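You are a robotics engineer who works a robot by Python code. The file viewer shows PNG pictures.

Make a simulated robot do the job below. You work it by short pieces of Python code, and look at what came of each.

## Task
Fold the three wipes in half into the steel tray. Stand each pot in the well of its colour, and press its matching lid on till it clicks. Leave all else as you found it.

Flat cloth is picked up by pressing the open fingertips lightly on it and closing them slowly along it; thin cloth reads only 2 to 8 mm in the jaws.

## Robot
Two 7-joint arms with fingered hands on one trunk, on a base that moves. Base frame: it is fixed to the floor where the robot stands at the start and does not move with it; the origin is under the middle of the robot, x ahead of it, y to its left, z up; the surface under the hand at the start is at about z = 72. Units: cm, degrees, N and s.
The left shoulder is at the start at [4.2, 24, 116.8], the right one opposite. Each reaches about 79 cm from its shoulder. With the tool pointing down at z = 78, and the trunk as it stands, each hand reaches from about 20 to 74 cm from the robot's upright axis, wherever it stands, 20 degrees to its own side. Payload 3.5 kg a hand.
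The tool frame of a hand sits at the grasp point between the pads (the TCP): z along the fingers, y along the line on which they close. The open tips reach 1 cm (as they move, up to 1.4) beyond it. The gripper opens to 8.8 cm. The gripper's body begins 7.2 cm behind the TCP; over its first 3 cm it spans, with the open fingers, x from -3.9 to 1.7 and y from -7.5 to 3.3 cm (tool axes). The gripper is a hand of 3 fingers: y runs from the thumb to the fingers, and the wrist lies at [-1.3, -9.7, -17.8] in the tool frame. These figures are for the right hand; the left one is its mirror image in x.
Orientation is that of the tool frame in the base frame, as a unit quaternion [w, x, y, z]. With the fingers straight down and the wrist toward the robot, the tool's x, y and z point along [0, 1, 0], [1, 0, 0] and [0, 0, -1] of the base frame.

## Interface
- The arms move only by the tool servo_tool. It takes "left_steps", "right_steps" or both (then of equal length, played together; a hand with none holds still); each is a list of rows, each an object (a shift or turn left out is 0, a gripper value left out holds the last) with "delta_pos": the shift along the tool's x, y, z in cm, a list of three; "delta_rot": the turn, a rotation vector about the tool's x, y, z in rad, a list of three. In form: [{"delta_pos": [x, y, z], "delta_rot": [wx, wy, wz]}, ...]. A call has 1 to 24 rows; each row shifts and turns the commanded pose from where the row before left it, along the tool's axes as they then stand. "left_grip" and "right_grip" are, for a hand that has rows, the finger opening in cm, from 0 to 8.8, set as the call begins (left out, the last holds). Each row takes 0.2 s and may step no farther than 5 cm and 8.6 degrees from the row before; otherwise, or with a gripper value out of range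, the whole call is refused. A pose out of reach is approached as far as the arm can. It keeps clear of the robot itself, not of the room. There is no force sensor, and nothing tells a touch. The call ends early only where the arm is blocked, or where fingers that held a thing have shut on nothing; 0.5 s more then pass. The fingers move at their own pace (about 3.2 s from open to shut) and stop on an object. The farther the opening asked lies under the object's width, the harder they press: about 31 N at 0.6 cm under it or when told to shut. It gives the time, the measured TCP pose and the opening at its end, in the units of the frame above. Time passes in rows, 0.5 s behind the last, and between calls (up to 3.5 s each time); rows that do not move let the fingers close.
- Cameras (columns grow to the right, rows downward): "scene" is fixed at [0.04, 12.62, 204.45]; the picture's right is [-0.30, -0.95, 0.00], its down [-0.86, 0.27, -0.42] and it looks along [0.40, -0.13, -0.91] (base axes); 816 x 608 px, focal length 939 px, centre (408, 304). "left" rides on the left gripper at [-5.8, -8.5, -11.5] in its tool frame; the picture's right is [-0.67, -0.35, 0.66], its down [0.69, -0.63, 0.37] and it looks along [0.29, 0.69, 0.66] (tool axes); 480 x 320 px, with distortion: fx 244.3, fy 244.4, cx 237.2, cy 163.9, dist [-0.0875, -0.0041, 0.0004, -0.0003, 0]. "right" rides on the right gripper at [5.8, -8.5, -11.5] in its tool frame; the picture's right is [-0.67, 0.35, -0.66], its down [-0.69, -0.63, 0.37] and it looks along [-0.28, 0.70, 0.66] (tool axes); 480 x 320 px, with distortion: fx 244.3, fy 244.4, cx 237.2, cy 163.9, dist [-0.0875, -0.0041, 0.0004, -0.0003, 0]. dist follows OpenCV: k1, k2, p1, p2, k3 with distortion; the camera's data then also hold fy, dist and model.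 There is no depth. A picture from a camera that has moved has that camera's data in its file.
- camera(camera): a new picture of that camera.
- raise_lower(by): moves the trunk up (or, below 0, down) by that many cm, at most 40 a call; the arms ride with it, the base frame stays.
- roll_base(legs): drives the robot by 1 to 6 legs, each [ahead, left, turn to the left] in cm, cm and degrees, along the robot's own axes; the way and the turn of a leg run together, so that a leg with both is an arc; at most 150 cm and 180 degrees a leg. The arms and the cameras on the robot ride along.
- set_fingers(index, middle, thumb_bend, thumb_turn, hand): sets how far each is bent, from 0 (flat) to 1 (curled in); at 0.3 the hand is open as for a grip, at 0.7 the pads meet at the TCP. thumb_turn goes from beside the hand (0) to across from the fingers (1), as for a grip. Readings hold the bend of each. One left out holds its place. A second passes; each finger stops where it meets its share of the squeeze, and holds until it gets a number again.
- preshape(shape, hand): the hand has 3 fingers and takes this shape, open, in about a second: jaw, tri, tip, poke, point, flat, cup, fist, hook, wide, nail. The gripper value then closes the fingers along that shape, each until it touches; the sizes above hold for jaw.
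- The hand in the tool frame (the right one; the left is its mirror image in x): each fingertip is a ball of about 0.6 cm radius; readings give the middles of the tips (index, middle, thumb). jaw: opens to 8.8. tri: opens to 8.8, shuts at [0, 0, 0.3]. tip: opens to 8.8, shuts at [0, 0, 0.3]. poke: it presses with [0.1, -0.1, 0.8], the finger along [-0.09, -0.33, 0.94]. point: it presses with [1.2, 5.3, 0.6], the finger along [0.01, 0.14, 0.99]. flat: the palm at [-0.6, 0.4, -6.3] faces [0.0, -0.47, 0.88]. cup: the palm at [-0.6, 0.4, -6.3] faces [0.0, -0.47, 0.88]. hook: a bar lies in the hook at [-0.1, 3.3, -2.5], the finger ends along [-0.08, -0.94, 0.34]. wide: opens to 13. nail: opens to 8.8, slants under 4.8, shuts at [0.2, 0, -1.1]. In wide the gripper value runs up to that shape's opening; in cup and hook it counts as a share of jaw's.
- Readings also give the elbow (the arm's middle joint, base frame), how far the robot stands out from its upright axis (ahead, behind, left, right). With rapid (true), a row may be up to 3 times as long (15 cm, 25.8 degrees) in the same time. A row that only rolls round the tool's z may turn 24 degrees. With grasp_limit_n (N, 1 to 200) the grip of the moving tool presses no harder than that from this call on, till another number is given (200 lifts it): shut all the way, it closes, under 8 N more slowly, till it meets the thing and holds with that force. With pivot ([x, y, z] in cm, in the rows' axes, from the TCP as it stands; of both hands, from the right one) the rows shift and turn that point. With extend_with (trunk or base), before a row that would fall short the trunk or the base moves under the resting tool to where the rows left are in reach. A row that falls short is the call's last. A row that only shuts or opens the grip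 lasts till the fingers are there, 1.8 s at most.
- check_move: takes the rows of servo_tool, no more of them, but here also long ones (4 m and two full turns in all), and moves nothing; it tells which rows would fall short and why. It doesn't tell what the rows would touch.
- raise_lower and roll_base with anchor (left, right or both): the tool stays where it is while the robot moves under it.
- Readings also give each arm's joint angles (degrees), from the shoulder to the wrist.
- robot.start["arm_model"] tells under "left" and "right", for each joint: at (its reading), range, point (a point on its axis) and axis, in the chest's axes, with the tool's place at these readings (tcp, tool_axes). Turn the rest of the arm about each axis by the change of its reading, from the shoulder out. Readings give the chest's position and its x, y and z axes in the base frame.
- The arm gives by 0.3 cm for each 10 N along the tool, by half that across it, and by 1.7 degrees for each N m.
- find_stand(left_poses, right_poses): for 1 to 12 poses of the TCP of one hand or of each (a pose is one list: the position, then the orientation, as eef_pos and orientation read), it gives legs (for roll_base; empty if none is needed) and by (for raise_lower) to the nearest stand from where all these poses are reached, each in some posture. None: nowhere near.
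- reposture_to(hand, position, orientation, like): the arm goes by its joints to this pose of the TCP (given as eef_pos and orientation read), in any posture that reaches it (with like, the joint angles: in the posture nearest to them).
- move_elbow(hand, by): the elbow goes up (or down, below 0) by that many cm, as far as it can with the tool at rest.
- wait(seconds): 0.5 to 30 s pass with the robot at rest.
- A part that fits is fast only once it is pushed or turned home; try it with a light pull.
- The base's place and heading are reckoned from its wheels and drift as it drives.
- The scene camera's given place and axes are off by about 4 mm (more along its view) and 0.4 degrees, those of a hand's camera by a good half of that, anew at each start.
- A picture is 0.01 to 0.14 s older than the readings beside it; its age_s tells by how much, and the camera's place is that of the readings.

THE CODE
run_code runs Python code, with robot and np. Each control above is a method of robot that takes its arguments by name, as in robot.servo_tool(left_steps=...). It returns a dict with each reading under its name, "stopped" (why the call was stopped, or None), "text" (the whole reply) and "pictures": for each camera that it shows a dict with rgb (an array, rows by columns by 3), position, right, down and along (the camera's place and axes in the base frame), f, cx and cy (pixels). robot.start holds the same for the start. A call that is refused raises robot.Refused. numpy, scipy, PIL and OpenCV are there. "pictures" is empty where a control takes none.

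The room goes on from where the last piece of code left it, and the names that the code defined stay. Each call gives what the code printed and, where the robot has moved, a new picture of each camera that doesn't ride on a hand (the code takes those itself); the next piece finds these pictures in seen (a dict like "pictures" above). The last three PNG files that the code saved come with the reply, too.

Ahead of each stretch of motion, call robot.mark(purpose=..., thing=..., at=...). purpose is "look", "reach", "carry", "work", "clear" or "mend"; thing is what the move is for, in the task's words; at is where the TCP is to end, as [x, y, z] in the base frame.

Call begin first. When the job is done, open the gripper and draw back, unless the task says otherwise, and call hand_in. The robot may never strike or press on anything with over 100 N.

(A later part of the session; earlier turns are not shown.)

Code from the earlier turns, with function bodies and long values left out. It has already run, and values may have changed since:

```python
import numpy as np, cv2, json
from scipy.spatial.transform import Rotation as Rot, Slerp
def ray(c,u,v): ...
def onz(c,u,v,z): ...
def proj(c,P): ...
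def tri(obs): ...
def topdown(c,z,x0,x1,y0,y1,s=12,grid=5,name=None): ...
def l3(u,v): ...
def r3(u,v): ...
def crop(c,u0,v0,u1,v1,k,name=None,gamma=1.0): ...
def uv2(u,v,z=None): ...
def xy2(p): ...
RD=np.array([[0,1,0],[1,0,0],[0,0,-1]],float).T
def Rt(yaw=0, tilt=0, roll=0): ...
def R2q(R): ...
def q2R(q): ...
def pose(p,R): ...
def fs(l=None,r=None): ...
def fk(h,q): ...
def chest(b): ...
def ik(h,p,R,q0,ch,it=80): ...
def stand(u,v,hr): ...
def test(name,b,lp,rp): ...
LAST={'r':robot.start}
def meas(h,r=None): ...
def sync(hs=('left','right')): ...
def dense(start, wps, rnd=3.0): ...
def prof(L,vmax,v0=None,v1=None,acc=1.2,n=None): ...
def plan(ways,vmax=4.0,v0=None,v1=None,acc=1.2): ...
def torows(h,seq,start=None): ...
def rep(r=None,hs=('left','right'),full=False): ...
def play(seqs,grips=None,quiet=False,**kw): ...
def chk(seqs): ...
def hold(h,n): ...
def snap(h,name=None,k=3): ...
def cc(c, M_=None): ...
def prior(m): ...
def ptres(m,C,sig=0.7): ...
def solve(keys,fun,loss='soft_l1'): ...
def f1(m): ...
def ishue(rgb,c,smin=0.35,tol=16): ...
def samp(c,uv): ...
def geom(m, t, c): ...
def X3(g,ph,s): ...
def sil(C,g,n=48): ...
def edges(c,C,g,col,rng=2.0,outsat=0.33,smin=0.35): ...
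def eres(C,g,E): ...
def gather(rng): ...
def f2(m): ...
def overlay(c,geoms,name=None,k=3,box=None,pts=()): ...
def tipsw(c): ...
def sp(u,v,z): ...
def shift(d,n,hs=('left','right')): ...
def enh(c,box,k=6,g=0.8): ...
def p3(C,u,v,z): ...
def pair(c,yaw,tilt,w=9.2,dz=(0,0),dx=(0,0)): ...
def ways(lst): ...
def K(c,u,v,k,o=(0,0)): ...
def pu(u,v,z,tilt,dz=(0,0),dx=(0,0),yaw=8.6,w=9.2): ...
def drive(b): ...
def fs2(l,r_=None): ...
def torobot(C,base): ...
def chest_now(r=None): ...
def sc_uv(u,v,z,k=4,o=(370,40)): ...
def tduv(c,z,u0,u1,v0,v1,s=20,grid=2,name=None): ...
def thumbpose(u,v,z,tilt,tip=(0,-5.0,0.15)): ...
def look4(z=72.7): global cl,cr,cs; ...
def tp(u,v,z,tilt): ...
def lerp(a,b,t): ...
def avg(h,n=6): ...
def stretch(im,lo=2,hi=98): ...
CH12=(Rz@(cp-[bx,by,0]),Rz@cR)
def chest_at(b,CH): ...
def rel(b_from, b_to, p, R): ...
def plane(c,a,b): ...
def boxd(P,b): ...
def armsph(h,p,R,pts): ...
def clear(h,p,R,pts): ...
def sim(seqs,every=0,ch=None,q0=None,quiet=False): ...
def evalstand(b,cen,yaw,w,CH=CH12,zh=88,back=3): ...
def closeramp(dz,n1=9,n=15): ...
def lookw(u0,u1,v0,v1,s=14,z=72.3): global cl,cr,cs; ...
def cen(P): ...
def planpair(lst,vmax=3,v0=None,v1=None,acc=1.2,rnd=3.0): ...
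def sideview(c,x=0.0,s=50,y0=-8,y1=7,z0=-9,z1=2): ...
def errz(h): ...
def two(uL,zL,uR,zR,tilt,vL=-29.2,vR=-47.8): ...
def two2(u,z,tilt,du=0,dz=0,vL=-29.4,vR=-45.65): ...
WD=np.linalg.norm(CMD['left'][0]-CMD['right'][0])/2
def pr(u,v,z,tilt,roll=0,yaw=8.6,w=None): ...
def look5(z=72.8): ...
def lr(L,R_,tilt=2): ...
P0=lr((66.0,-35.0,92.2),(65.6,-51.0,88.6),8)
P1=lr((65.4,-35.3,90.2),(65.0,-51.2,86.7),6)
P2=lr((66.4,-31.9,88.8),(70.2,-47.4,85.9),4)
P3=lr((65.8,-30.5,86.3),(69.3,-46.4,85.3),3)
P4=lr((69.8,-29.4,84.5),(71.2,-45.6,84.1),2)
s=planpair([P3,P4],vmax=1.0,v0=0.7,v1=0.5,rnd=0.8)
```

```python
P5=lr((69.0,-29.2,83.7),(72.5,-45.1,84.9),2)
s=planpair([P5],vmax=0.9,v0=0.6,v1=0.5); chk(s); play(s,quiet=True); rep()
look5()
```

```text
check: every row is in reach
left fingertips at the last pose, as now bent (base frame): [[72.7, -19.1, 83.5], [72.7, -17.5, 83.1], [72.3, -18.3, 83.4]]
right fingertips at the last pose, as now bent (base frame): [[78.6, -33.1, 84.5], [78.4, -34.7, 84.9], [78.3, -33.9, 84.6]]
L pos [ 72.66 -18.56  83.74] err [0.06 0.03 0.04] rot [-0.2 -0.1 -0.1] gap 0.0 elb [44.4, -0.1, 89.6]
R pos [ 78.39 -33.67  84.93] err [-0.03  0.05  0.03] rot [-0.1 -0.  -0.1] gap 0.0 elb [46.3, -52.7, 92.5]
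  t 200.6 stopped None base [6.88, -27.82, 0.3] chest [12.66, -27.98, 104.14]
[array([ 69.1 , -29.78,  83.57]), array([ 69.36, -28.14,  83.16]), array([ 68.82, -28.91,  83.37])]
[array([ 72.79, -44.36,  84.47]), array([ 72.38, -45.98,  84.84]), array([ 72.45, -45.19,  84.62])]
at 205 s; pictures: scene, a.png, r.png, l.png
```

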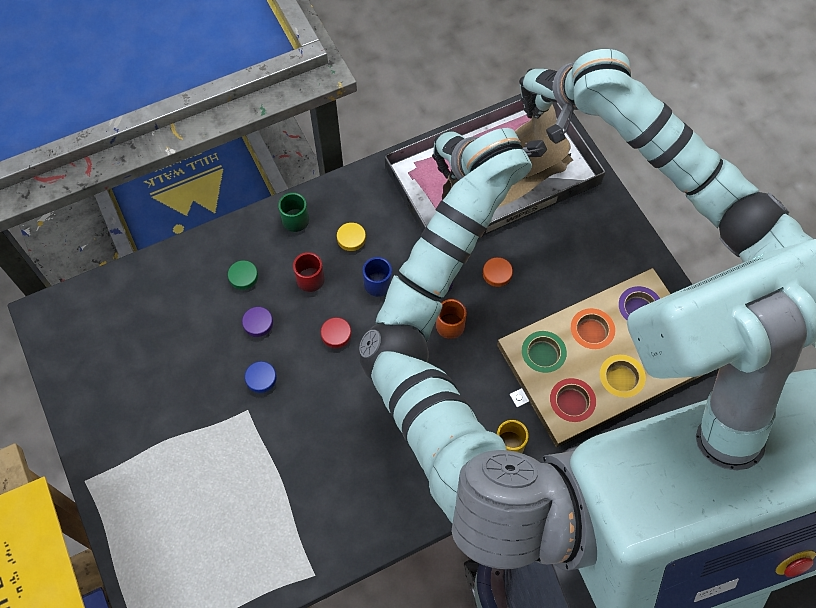

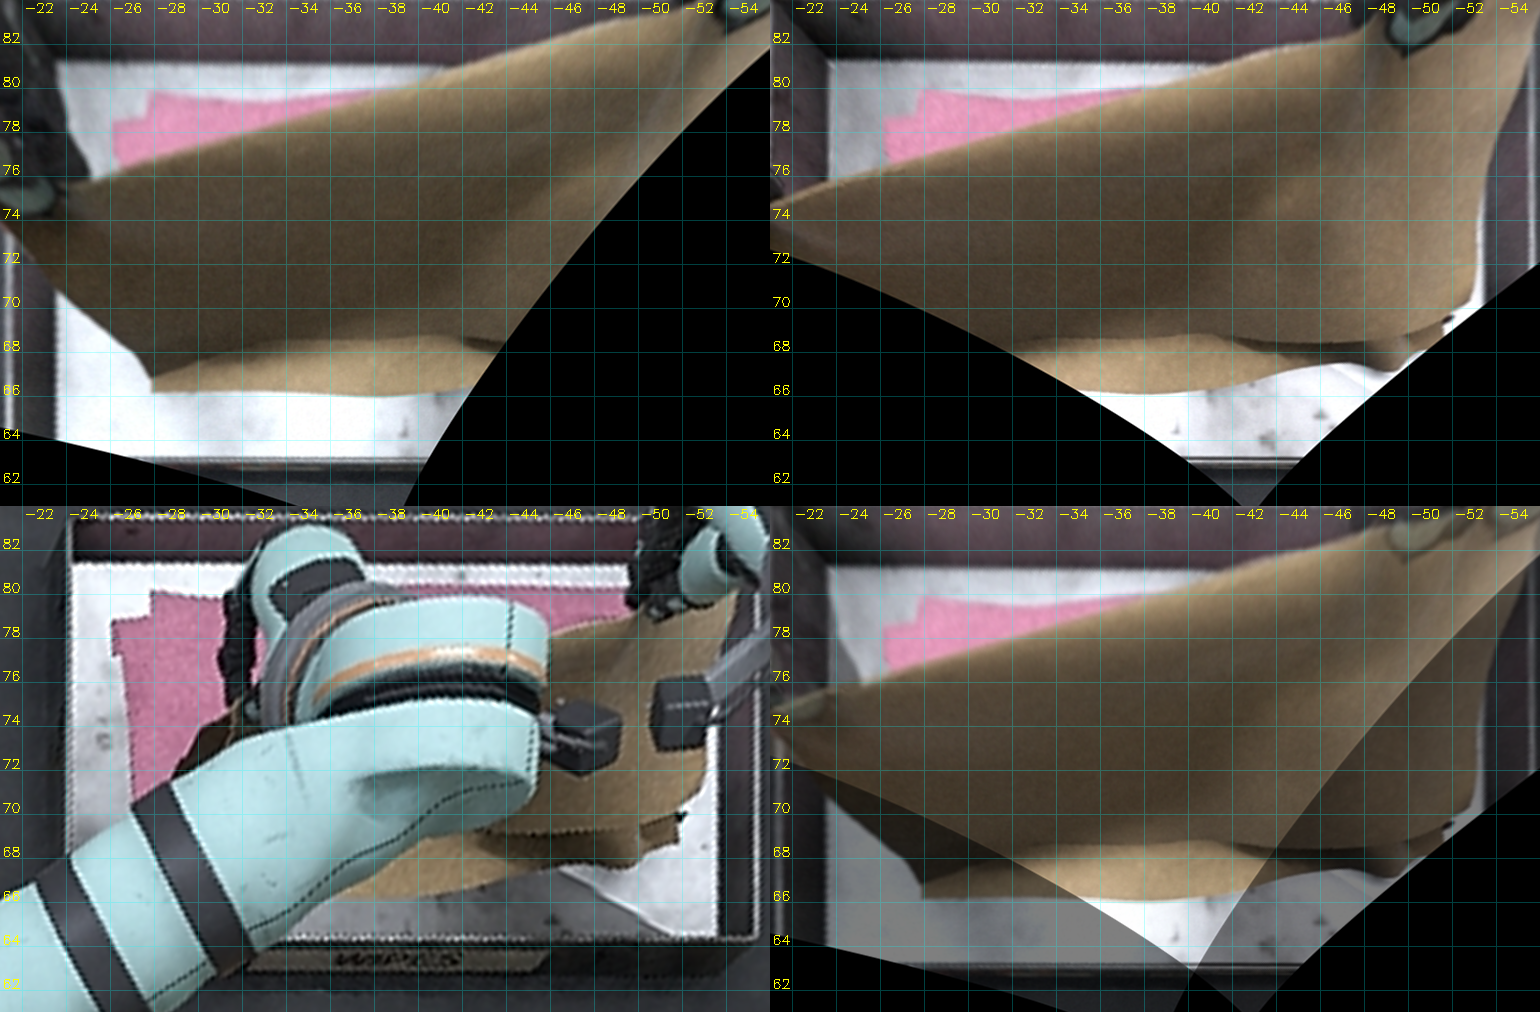

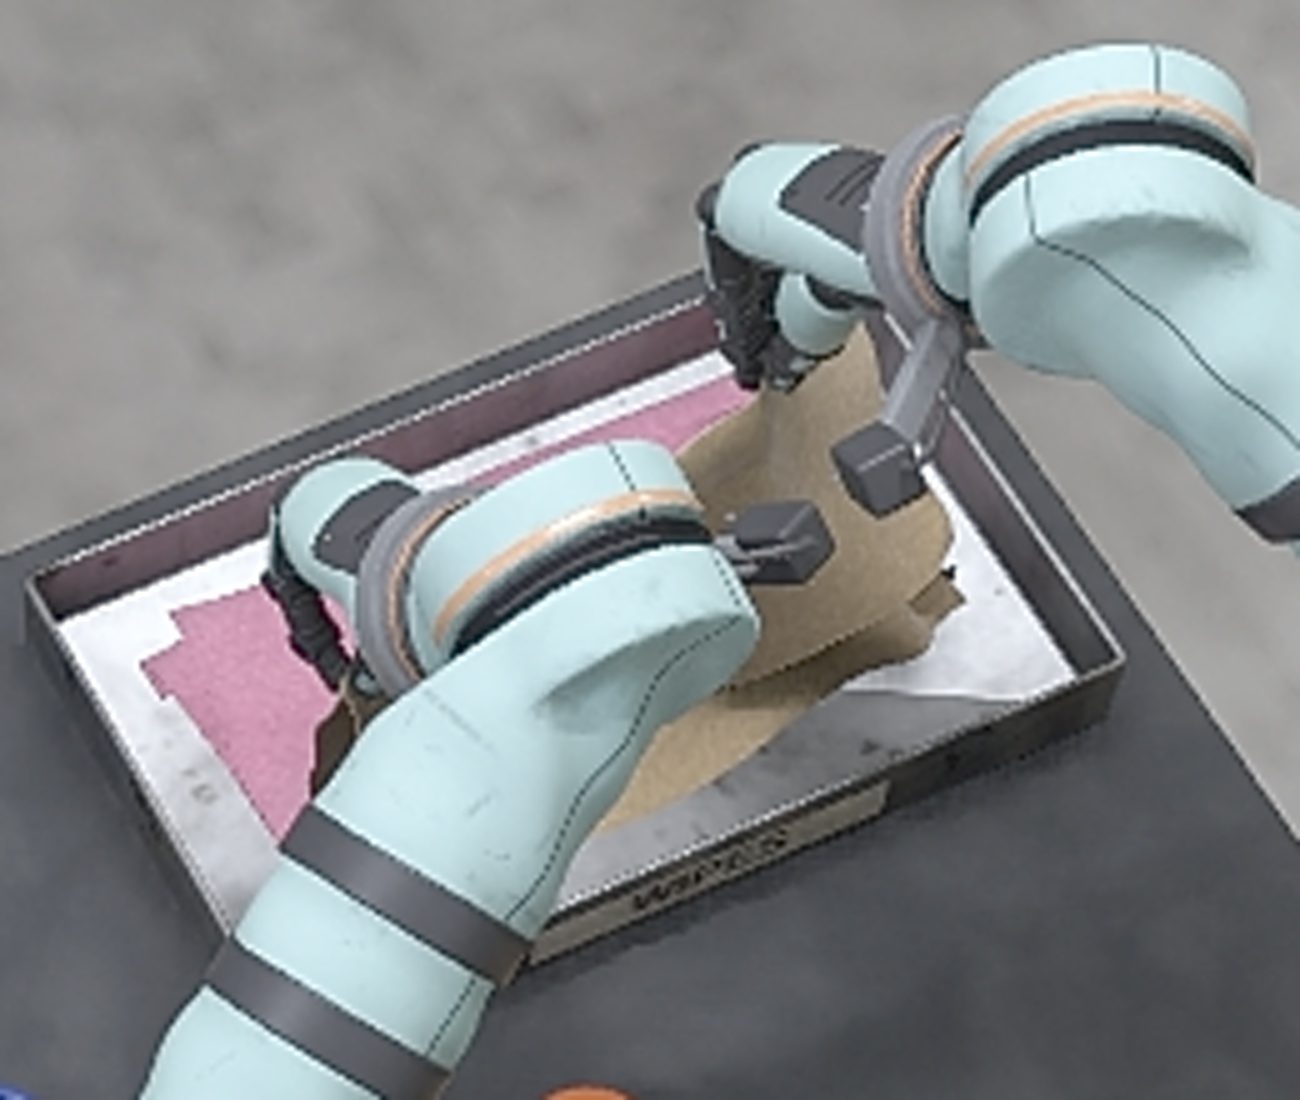

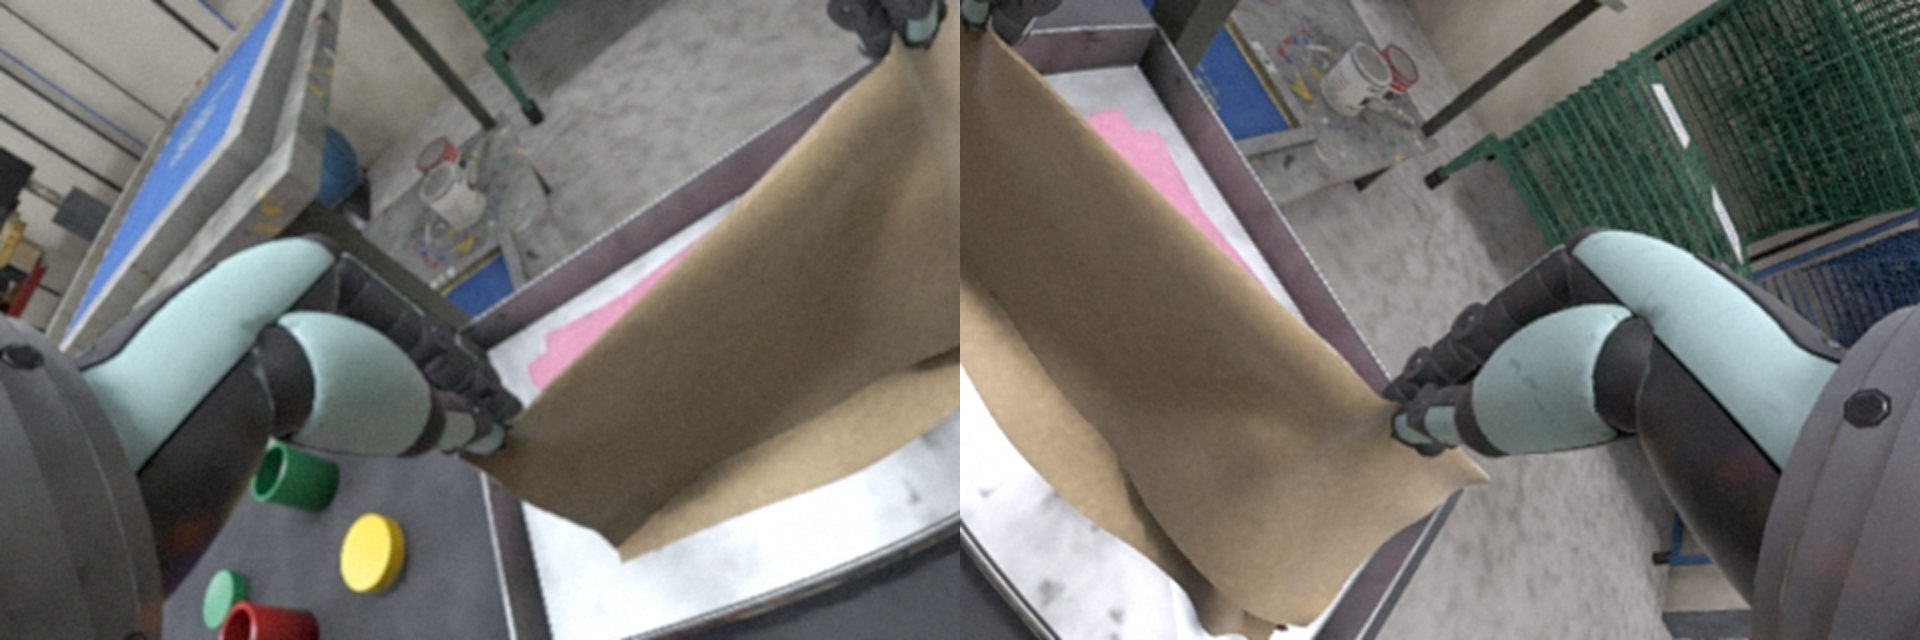

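```python
P6=lr((71.2,-29.0,81.8),(73.2,-45.1,82.3),1); P7=lr((75.9,-28.8,76.0),(76.8,-45.0,76.1),-1)
s=planpair([P6,P7],vmax=1.4,v0=0.7,v1=0.5,rnd=1.5); sim(s); chk(s); play(s,quiet=True); rep()
look5(73.2)
```

```text
left max err 0.00 clear (6.4, 'body/tray', 8) q end [ 77.  23. -39.  59.  50. -89.  78.] elb [45. -9. 92.]
right max err 0.01 clear (6.5, 'body/tray', 8) q end [ 86.  12. -28.  33.  48. -68.  36.] elb [ 40. -54.  95.]
check: every row is in reach
left fingertips at the last pose, as now bent (base frame): [[79.3, -17.6, 75.8], [79.6, -16.0, 75.5], [79.1, -16.8, 75.7]]
right fingertips at the last pose, as now bent (base frame): [[82.9, -32.4, 75.7], [82.5, -34.0, 76.0], [82.6, -33.2, 75.8]]
L pos [ 79.39 -17.16  76.02] err [ 0.04 -0.05  0.02] rot [-0.4 -0.  -0. ] gap 0.0 elb [45.6, -1.7, 91.7]
R pos [ 82.81 -32.94  76.08] err [ 0.14  0.08 -0.02] rot [ 0.1  0.  -0. ] gap 0.0 elb [46.9, -47.3, 95.0]
  t 212.1 stopped None base [6.88, -27.82, 0.3] chest [12.69, -27.99, 104.14]
[array([ 75.86, -29.39,  75.82]), array([ 76.36, -27.79,  75.48]), array([ 75.66, -28.45,  75.78])]
[array([ 77.34, -44.33,  75.64]), array([ 76.7 , -45.89,  75.94]), array([ 76.89, -45.1 ,  75.76])]
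at 214 s; pictures: scene, a.png, r.png, l.png
```

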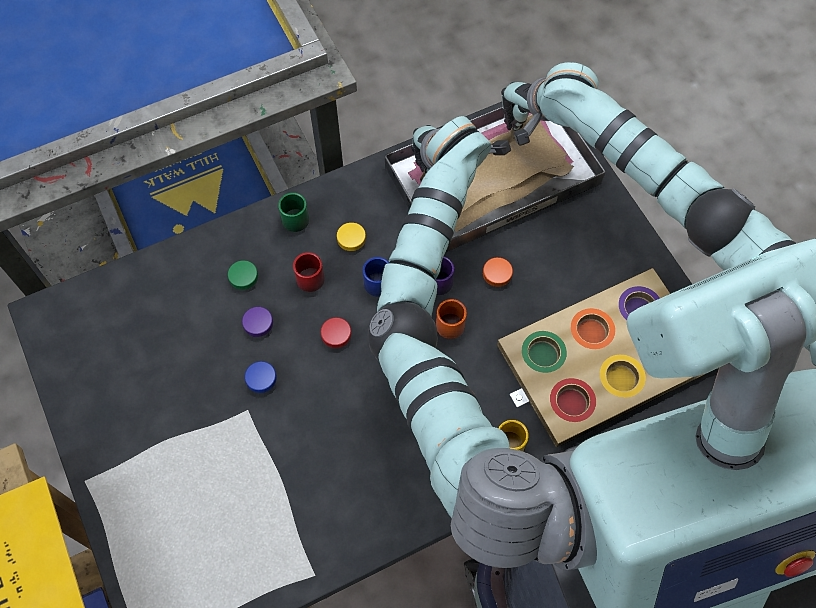

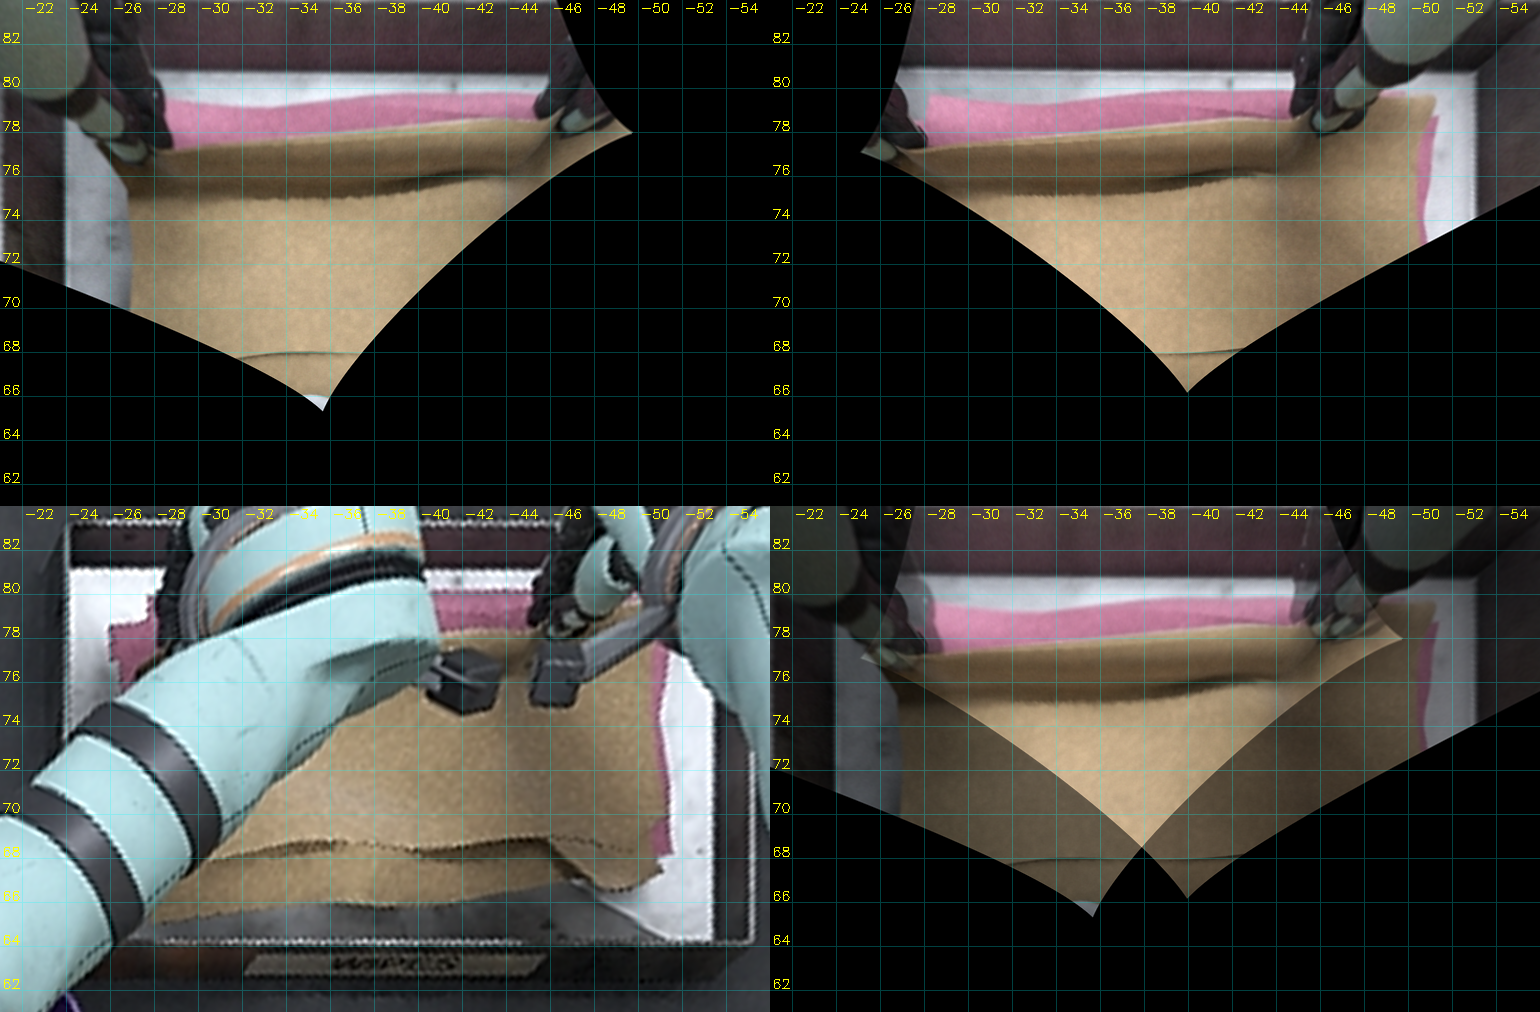

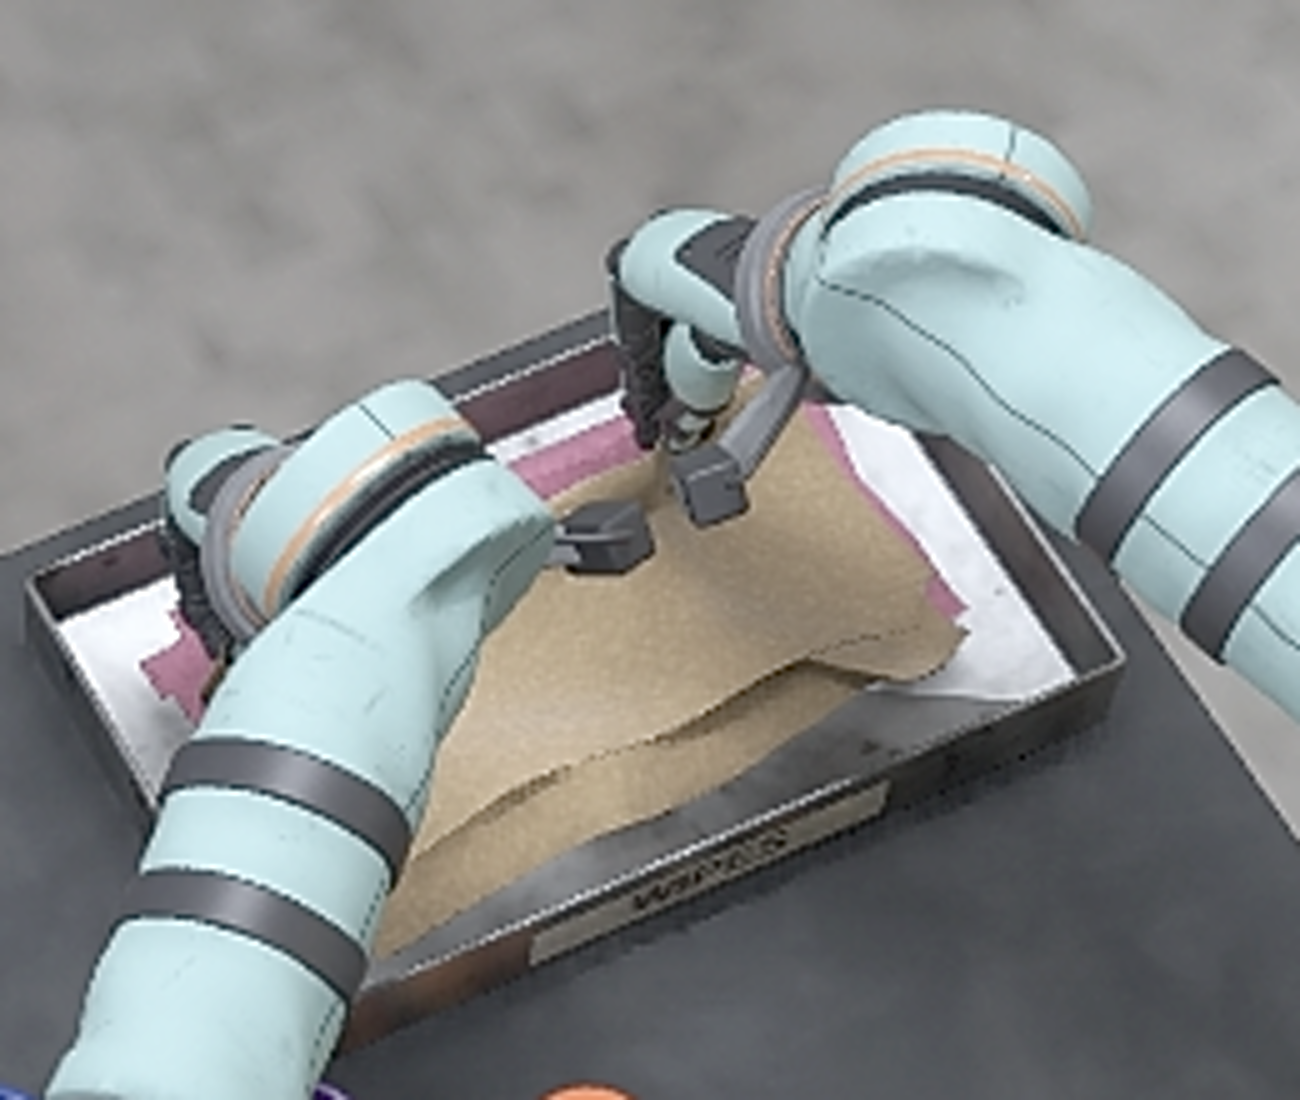

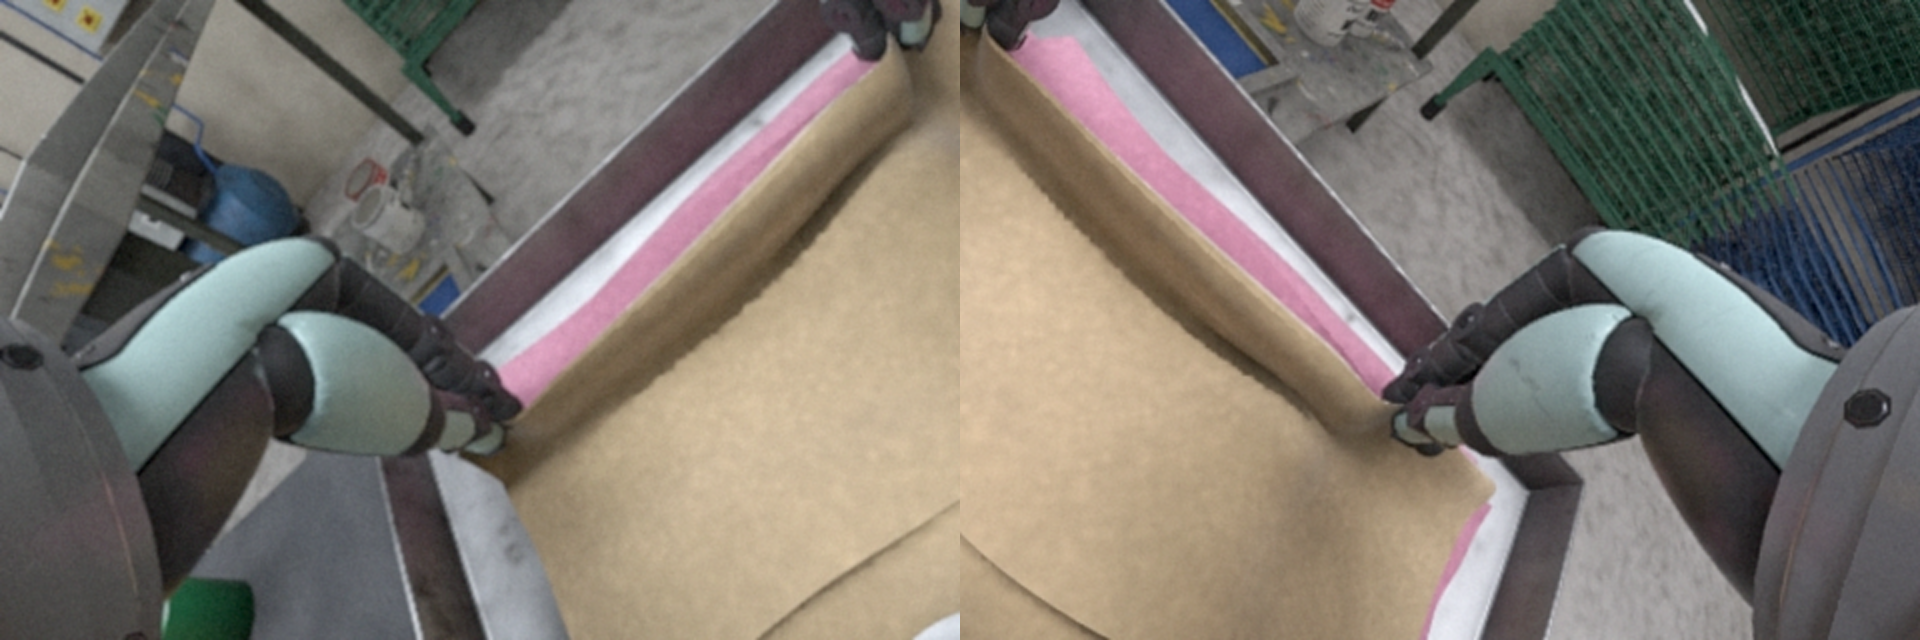

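```python
b0=LAST['r']['robot x, y, heading']
WC=np.array([40.5,26.2]); WY=7.1
def evalstand(b,cen_,yaw,w,CH=CH12,zh=88,back=0,dzt=0):
    hov=pair(uv2(cen_[0]-back,cen_[1],zh),yaw,4,w); gr=pair(uv2(cen_[0],cen_[1],73),yaw,0.0,w)
    pre=[rel(b,b0,*a) for a in hov]; pre=[(p-[0,0,dzt],R) for p,R in pre]
    s1=plan(ways([pre]),vmax=4)
    r1=sim(s1,quiet=True)
    q0={h:r1[h][2] for h in r1}
    s2={h:[lerp(hov[i],gr[i],t) for t in np.linspace(0,1,5)] for i,h in enumerate(('left','right'))}
    r2=sim(s2,ch=chest_at(b,CH),q0=q0,quiet=True)
    return r1,r2
for u in (2.8,-5,-12):
 for v in (-20,-12,-4,4):
  for hr in (15,25,35,45):
    b=stand(u,v,hr); r1,r2=evalstand(b,WC,WY,8.5,zh=90)
    e=max([r[h][0] for r in (r1,r2) for h in r]); c=min([r[h][1][0] for r in (r1,r2) for h in r])
    if e<0.3 and c>0.5: print(u,v,hr,'pre',[r1[h][1][:2] for h in r1],'| grasp',[(r2[h][1][:2],round(r2[h][3]),round(r2[h][4])) for h in r2])
```

```text
-5 -20 25 pre [(6.8, 'body/tray'), (6.9, 'body/tray')] | grasp [((1.3, 'body/bench'), 82, 91), ((7.1, 'body/table'), 45, 56)]
-5 -20 35 pre [(6.9, 'body/tray'), (7.0, 'body/tray')] | grasp [((1.3, 'body/bench'), 70, 80), ((3.4, 'upper/potyellow'), 66, 74)]
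-5 -20 45 pre [(6.8, 'body/tray'), (6.9, 'body/tray')] | grasp [((1.3, 'body/bench'), 51, 64), ((1.7, 'upper/potyellow'), 82, 89)]
-12 -20 25 pre [(7.0, 'body/tray'), (7.1, 'body/tray')] | grasp [((1.3, 'body/bench'), 62, 73), ((7.1, 'body/table'), 25, 45)]
-12 -20 35 pre [(6.9, 'body/tray'), (7.0, 'body/tray')] | grasp [((1.3, 'body/bench'), 42, 57), ((6.0, 'upper/potyellow'), 57, 67)]
-12 -12 25 pre [(7.0, 'body/tray'), (7.1, 'body/tray')] | grasp [((0.8, 'upper/bench'), 78, 88), ((4.7, 'upper/potyellow'), 69, 77)]
-12 -12 35 pre [(6.9, 'body/tray'), (6.8, 'upper/rack')] | grasp [((1.3, 'body/bench'), 63, 74), ((2.7, 'upper/potyellow'), 84, 92)]
at 214 s; pictures: none, as the robot has not moved
```

```python
for u in (20,12,5):
    P=pu(u,-22,80,0,w=12); print(u,fs2([P[0]],[P[1]]))
bW=stand(-4.5,-20,29); WW=8.6
r1,r2=evalstand(bW,WC,WY,WW,zh=90); print([(r2[h][0].round(1),r2[h][1],round(r2[h][3]),round(r2[h][4])) for h in r2])
hovW=pair(uv2(WC[0],WC[1]-1.0,90),WY,4,WW)
pre=[rel(bW,b0,*a) for a in hovW]; print([xy2(a[0]).round(1) for a in pre])
s1=plan(ways([pre]),vmax=4); r1=sim(s1); q0={h:r1[h][2] for h in r1}
for t in np.linspace(0,1,7):
    b=np.array(b0)*(1-t)+np.array(bW)*t
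    r_=sim({h:[rel(b0,b,*pre[i])] for i,h in enumerate(('left','right'))},ch=chest_at(b,CH12),q0=q0,quiet=True)
    print(round(t,2),[(r_[h][1][:2]) for h in r_],[xy2(rel(b0,b,*a)[0]).round(0) for a in pre])
```

```text
20 [] by 20.0 -> uv [  2.6 -28.5] rel -8.3
12 [[-7.5, 0.0, 0.0]] by 20.0 -> uv [ -4.8 -27.5] rel -8.3
5 [[-15.0, 0.0, 0.0]] by 20.0 -> uv [-12.2 -26.4] rel -8.3
[(np.float64(0.0), (1.2, 'body/bench', 4), 79, 88), (np.float64(0.0), (5.4, 'upper/potyellow', 4), 56, 65)]
[array([ 71.2, -13.1,  90. ]), array([ 60.4, -26.6,  90. ])]
left max err 0.01 clear (6.9, 'body/tray', 0) q end [ 65.  55. -19.  88.  94. -91.  27.] elb [42.  9. 95.]
right max err 0.01 clear (7.0, 'body/tray', 0) q end [  83.  -23.  -13.   67.   29. -151.  123.] elb [ 34. -38.  92.]
0.0 [(14.2, 'body/screen'), (11.7, 'upper/rack')] [array([ 71., -13.,  90.]), array([ 60., -27.,  90.])]
0.17 [(17.0, 'upper/table'), (11.7, 'upper/rack')] [array([68., -4., 90.]), array([ 59., -19.,  90.])]
0.33 [(17.0, 'upper/table'), (10.6, 'upper/potyellow')] [array([64.,  4., 90.]), array([ 56., -11.,  90.])]
0.5 [(14.8, 'upper/bench'), (9.1, 'upper/potyellow')] [array([59., 12., 90.]), array([53., -4., 90.])]
0.67 [(11.8, 'upper/bench'), (8.9, 'upper/potyellow')] [array([54., 20., 90.]), array([49.,  3., 90.])]
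0.83 [(9.6, 'upper/bench'), (9.2, 'upper/potyellow')] [array([47., 27., 90.]), array([45., 10., 90.])]
1.0 [(8.0, 'upper/bench'), (11.1, 'upper/potyellow')] [array([41., 34., 90.]), array([40., 17., 90.])]
at 214 s; pictures: scene
```

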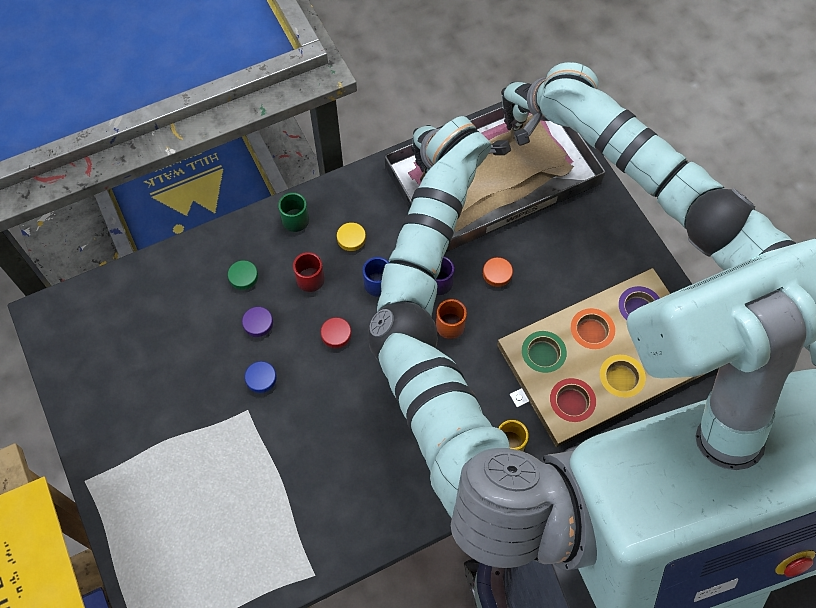

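```python
robot.mark(purpose='clear',thing='tan wipe',at=[float(a) for a in uv2(76,-36,84)])
seq=[]
for du,z,t in [(0.05,76.05,-1),(0.15,76.1,-0.5),(0.35,76.25,0),(0.6,76.5,1),(0.9,77.0,2.5),(1.1,77.8,4),(1.1,79,5.5),(0.8,80.6,6.5),(0.2,82.4,7),(-0.6,84,7)]:
    seq.append(lr((75.9+du*1.2,-28.8,z),(76.8+du*0.8,-45.0,z+0.1),t))
s=ways(seq); sim(s); chk(s); play(s,grips={'left':2.6,'right':2.6})
look5(73.2)
```

```text
left max err 0.01 clear (6.4, 'body/tray', 0) q end [  77.   26.  -36.   74.   50. -101.   86.] elb [46. -7. 93.]
right max err 0.01 clear (6.5, 'body/tray', 0) q end [ 81.  18. -25.  57.  48. -80.  45.] elb [ 39. -58.  93.]
check: every row is in reach
left fingertips at the last pose, as now bent (base frame): [[78.7, -17.7, 83.8], [78.9, -16.1, 83.6], [78.4, -16.9, 83.8]]
right fingertips at the last pose, as now bent (base frame): [[82.5, -32.4, 83.8], [82.1, -34.1, 84.0], [82.1, -33.2, 83.8]]
L pos [ 78.64 -17.14  84.03] err [-0.    0.09  0.03] rot [-0.3 -0.  -0.1] gap 2.79 elb [45.8, 0.1, 92.8]
R pos [ 82.23 -33.08  84.16] err [0.04 0.01 0.06] rot [-0.1  0.   0.1] gap 2.47 elb [46.7, -51.0, 93.5]
  t 216.4 stopped None base [6.88, -27.82, 0.3] chest [12.67, -27.99, 104.13]
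[array([ 77.17, -29.12,  83.95]), array([ 77.13, -27.67,  84.  ]), array([ 73.23, -28.91,  83.63])]
[array([ 78.25, -44.38,  84.06]), array([ 78.35, -45.79,  84.14]), array([ 74.55, -45.16,  83.61])]
at 216 s; pictures: scene, a.png, r.png, l.png
```

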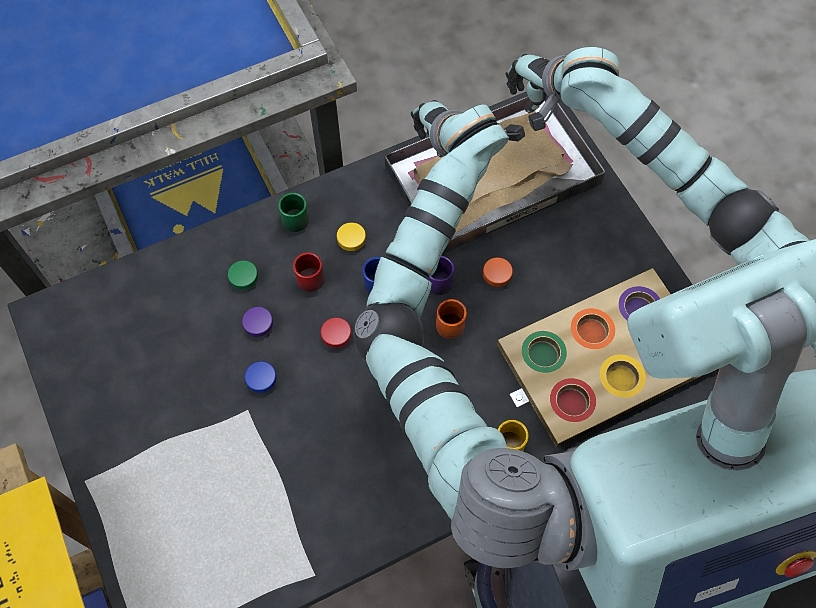

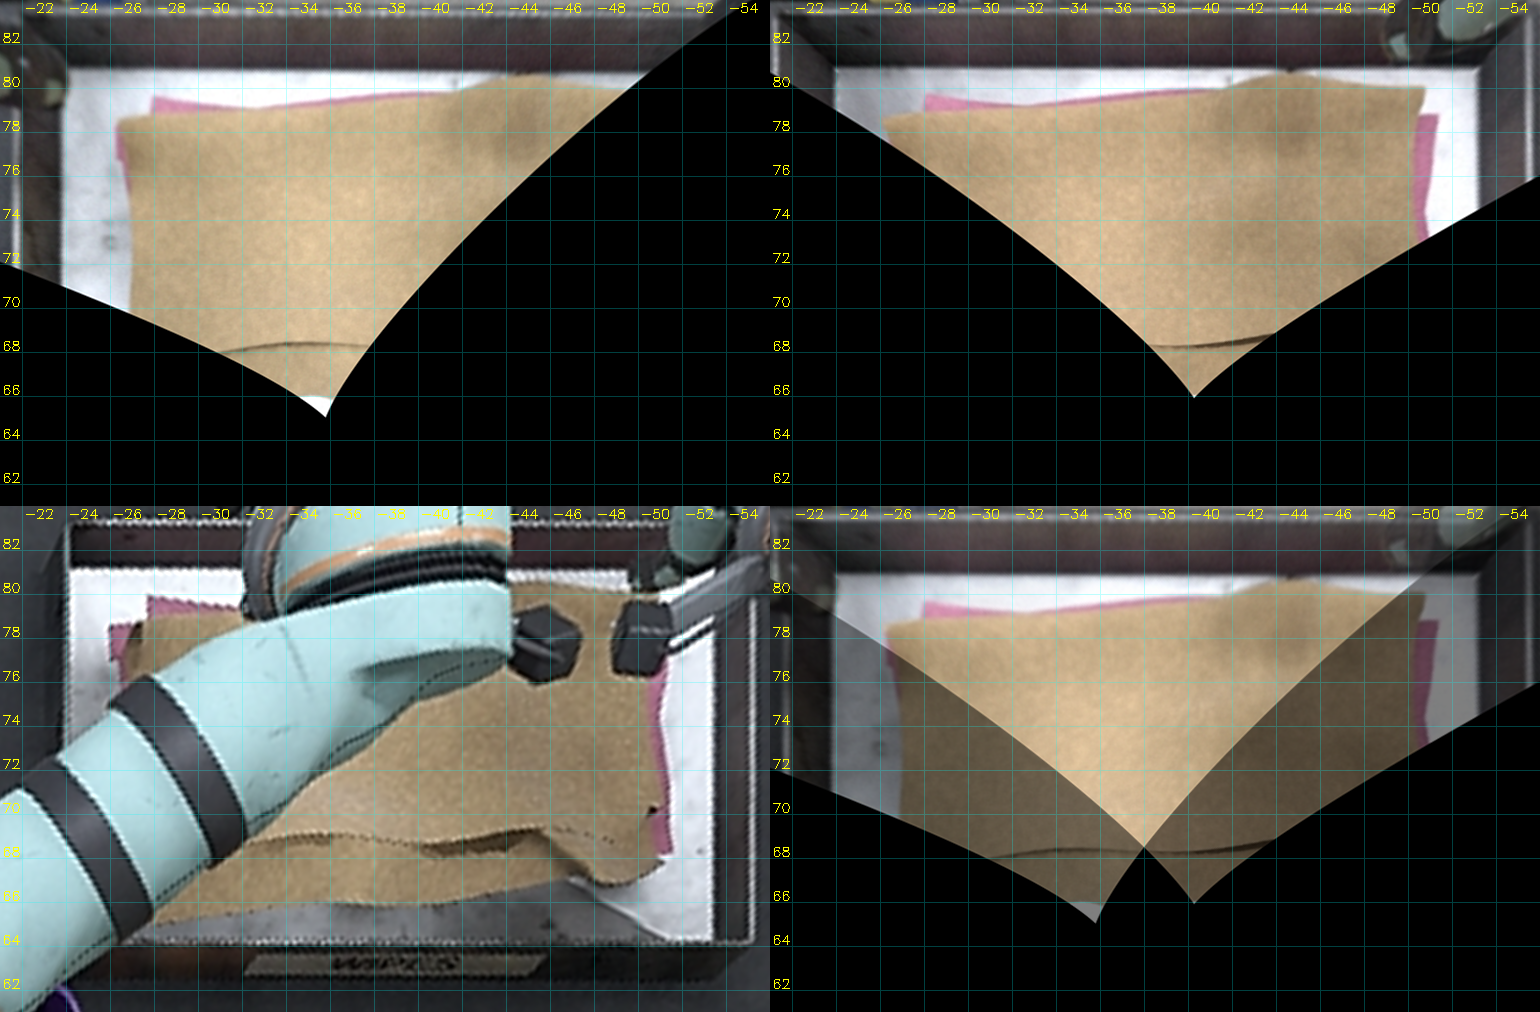

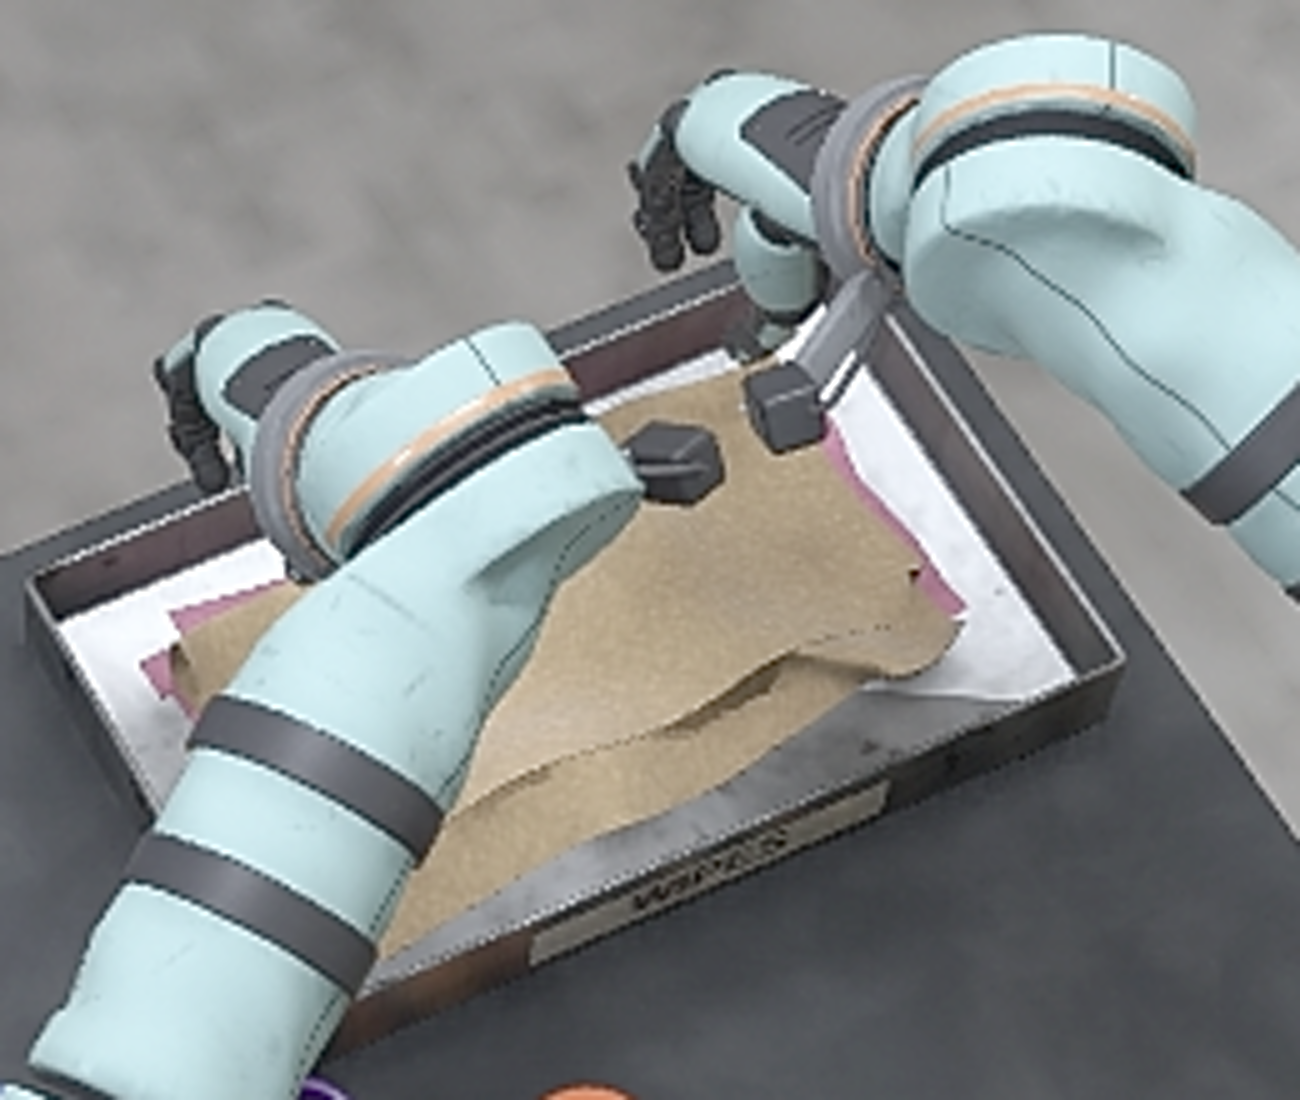

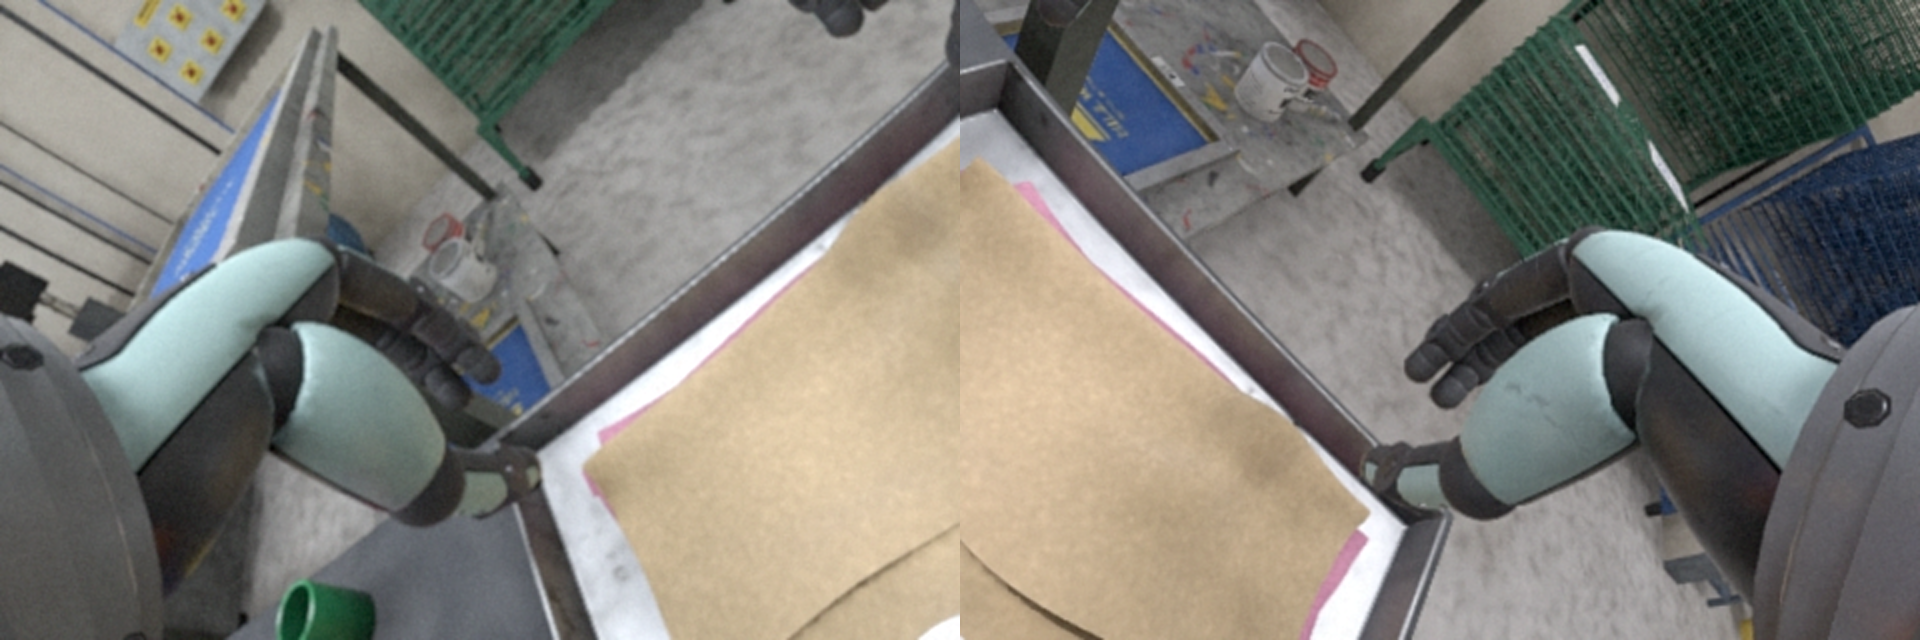

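```python
WW=9.1; WC=np.array([41.5,26.1])
bW=stand(-4.5,-19.5,31)
hovW=pair(uv2(WC[0]-0.5,WC[1]-1.2,89.5),WY,4,WW)
pre=[rel(bW,b0,*a) for a in hovW]; print([xy2(a[0]).round(1) for a in pre])
s1=planpair([pre],vmax=4,v0=1.5); r1=sim(s1); chk(s1); q0={h:r1[h][2] for h in r1}
gr=pair(uv2(WC[0],WC[1],73),WY,0.8,WW)
s2={h:[lerp(hovW[i],gr[i],t) for t in np.linspace(0,1,5)] for i,h in enumerate(('left','right'))}
sim(s2,every=2,ch=chest_at(bW,CH12),q0=q0)
# same body-relative poses, tried with check_move from here
s3={h:s1[h]+[rel(bW,b0,*a) for a in s2[h]] for h in s1}; chk(s3);
```

```text
[array([ 71.9, -16.1,  89.5]), array([ 60. , -29.9,  89.5])]
left max err 0.01 clear (12.8, 'body/screen', 4) q end [ 68.  51. -21.  85.  92. -90.  26.] elb [43.  7. 95.]
right max err 0.01 clear (9.1, 'upper/rack', 5) q end [  77.  -22.  -12.   74.   27. -154.  121.] elb [ 33. -39.  90.]
check: every row is in reach
left fingertips at the last pose, as now bent (base frame): [[74.9, -6.6, 89.3], [75.6, -5.4, 89.3], [71.8, -4.1, 89.1]]
right fingertips at the last pose, as now bent (base frame): [[65.7, -21.2, 89.3], [64.9, -22.4, 89.3], [62.2, -19.6, 89.1]]
left max err 0.01 clear (0.8, 'body/bench', 4) q end [ 56.  41. -24.  74.  78. -74.  10.] elb [ 4. 30. 88.]
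  0 e0.0 q[67, 52, -21, 87, 92, -91, 27] elb[4.0, 34.0, 95.0] (7.9, 'upper/bench')
  2 e0.0 q[60, 47, -22, 83, 84, -83, 19] elb[4.0, 32.0, 91.0] (5.8, 'upper/bench')
  4 e0.0 q[56, 41, -24, 74, 78, -74, 10] elb[4.0, 30.0, 88.0] (0.8, 'body/bench')
right max err 0.01 clear (3.5, 'upper/potyellow', 4) q end [  67.  -12.  -32.   63.   27. -127.  123.] elb [ 28. -12.  85.]
  0 e0.0 q[76, -23, -12, 76, 26, -156, 121] elb[26.0, -8.0, 90.0] (9.7, 'upper/potyellow')
  2 e0.0 q[69, -17, -22, 72, 27, -143, 123] elb[27.0, -10.0, 87.0] (5.6, 'upper/potyellow')
  4 e0.0 q[67, -12, -32, 63, 27, -127, 123] elb[28.0, -12.0, 85.0] (3.5, 'upper/potyellow')
check: every row is in reach
left fingertips at the last pose, as now bent (base frame): [[75.9, -5.9, 72.7], [76.6, -4.7, 72.7], [72.9, -3.4, 72.7]]
right fingertips at the last pose, as now bent (base frame): [[66.7, -20.4, 72.7], [66.0, -21.6, 72.7], [63.2, -18.8, 72.7]]
at 216 s; pictures: scene
```

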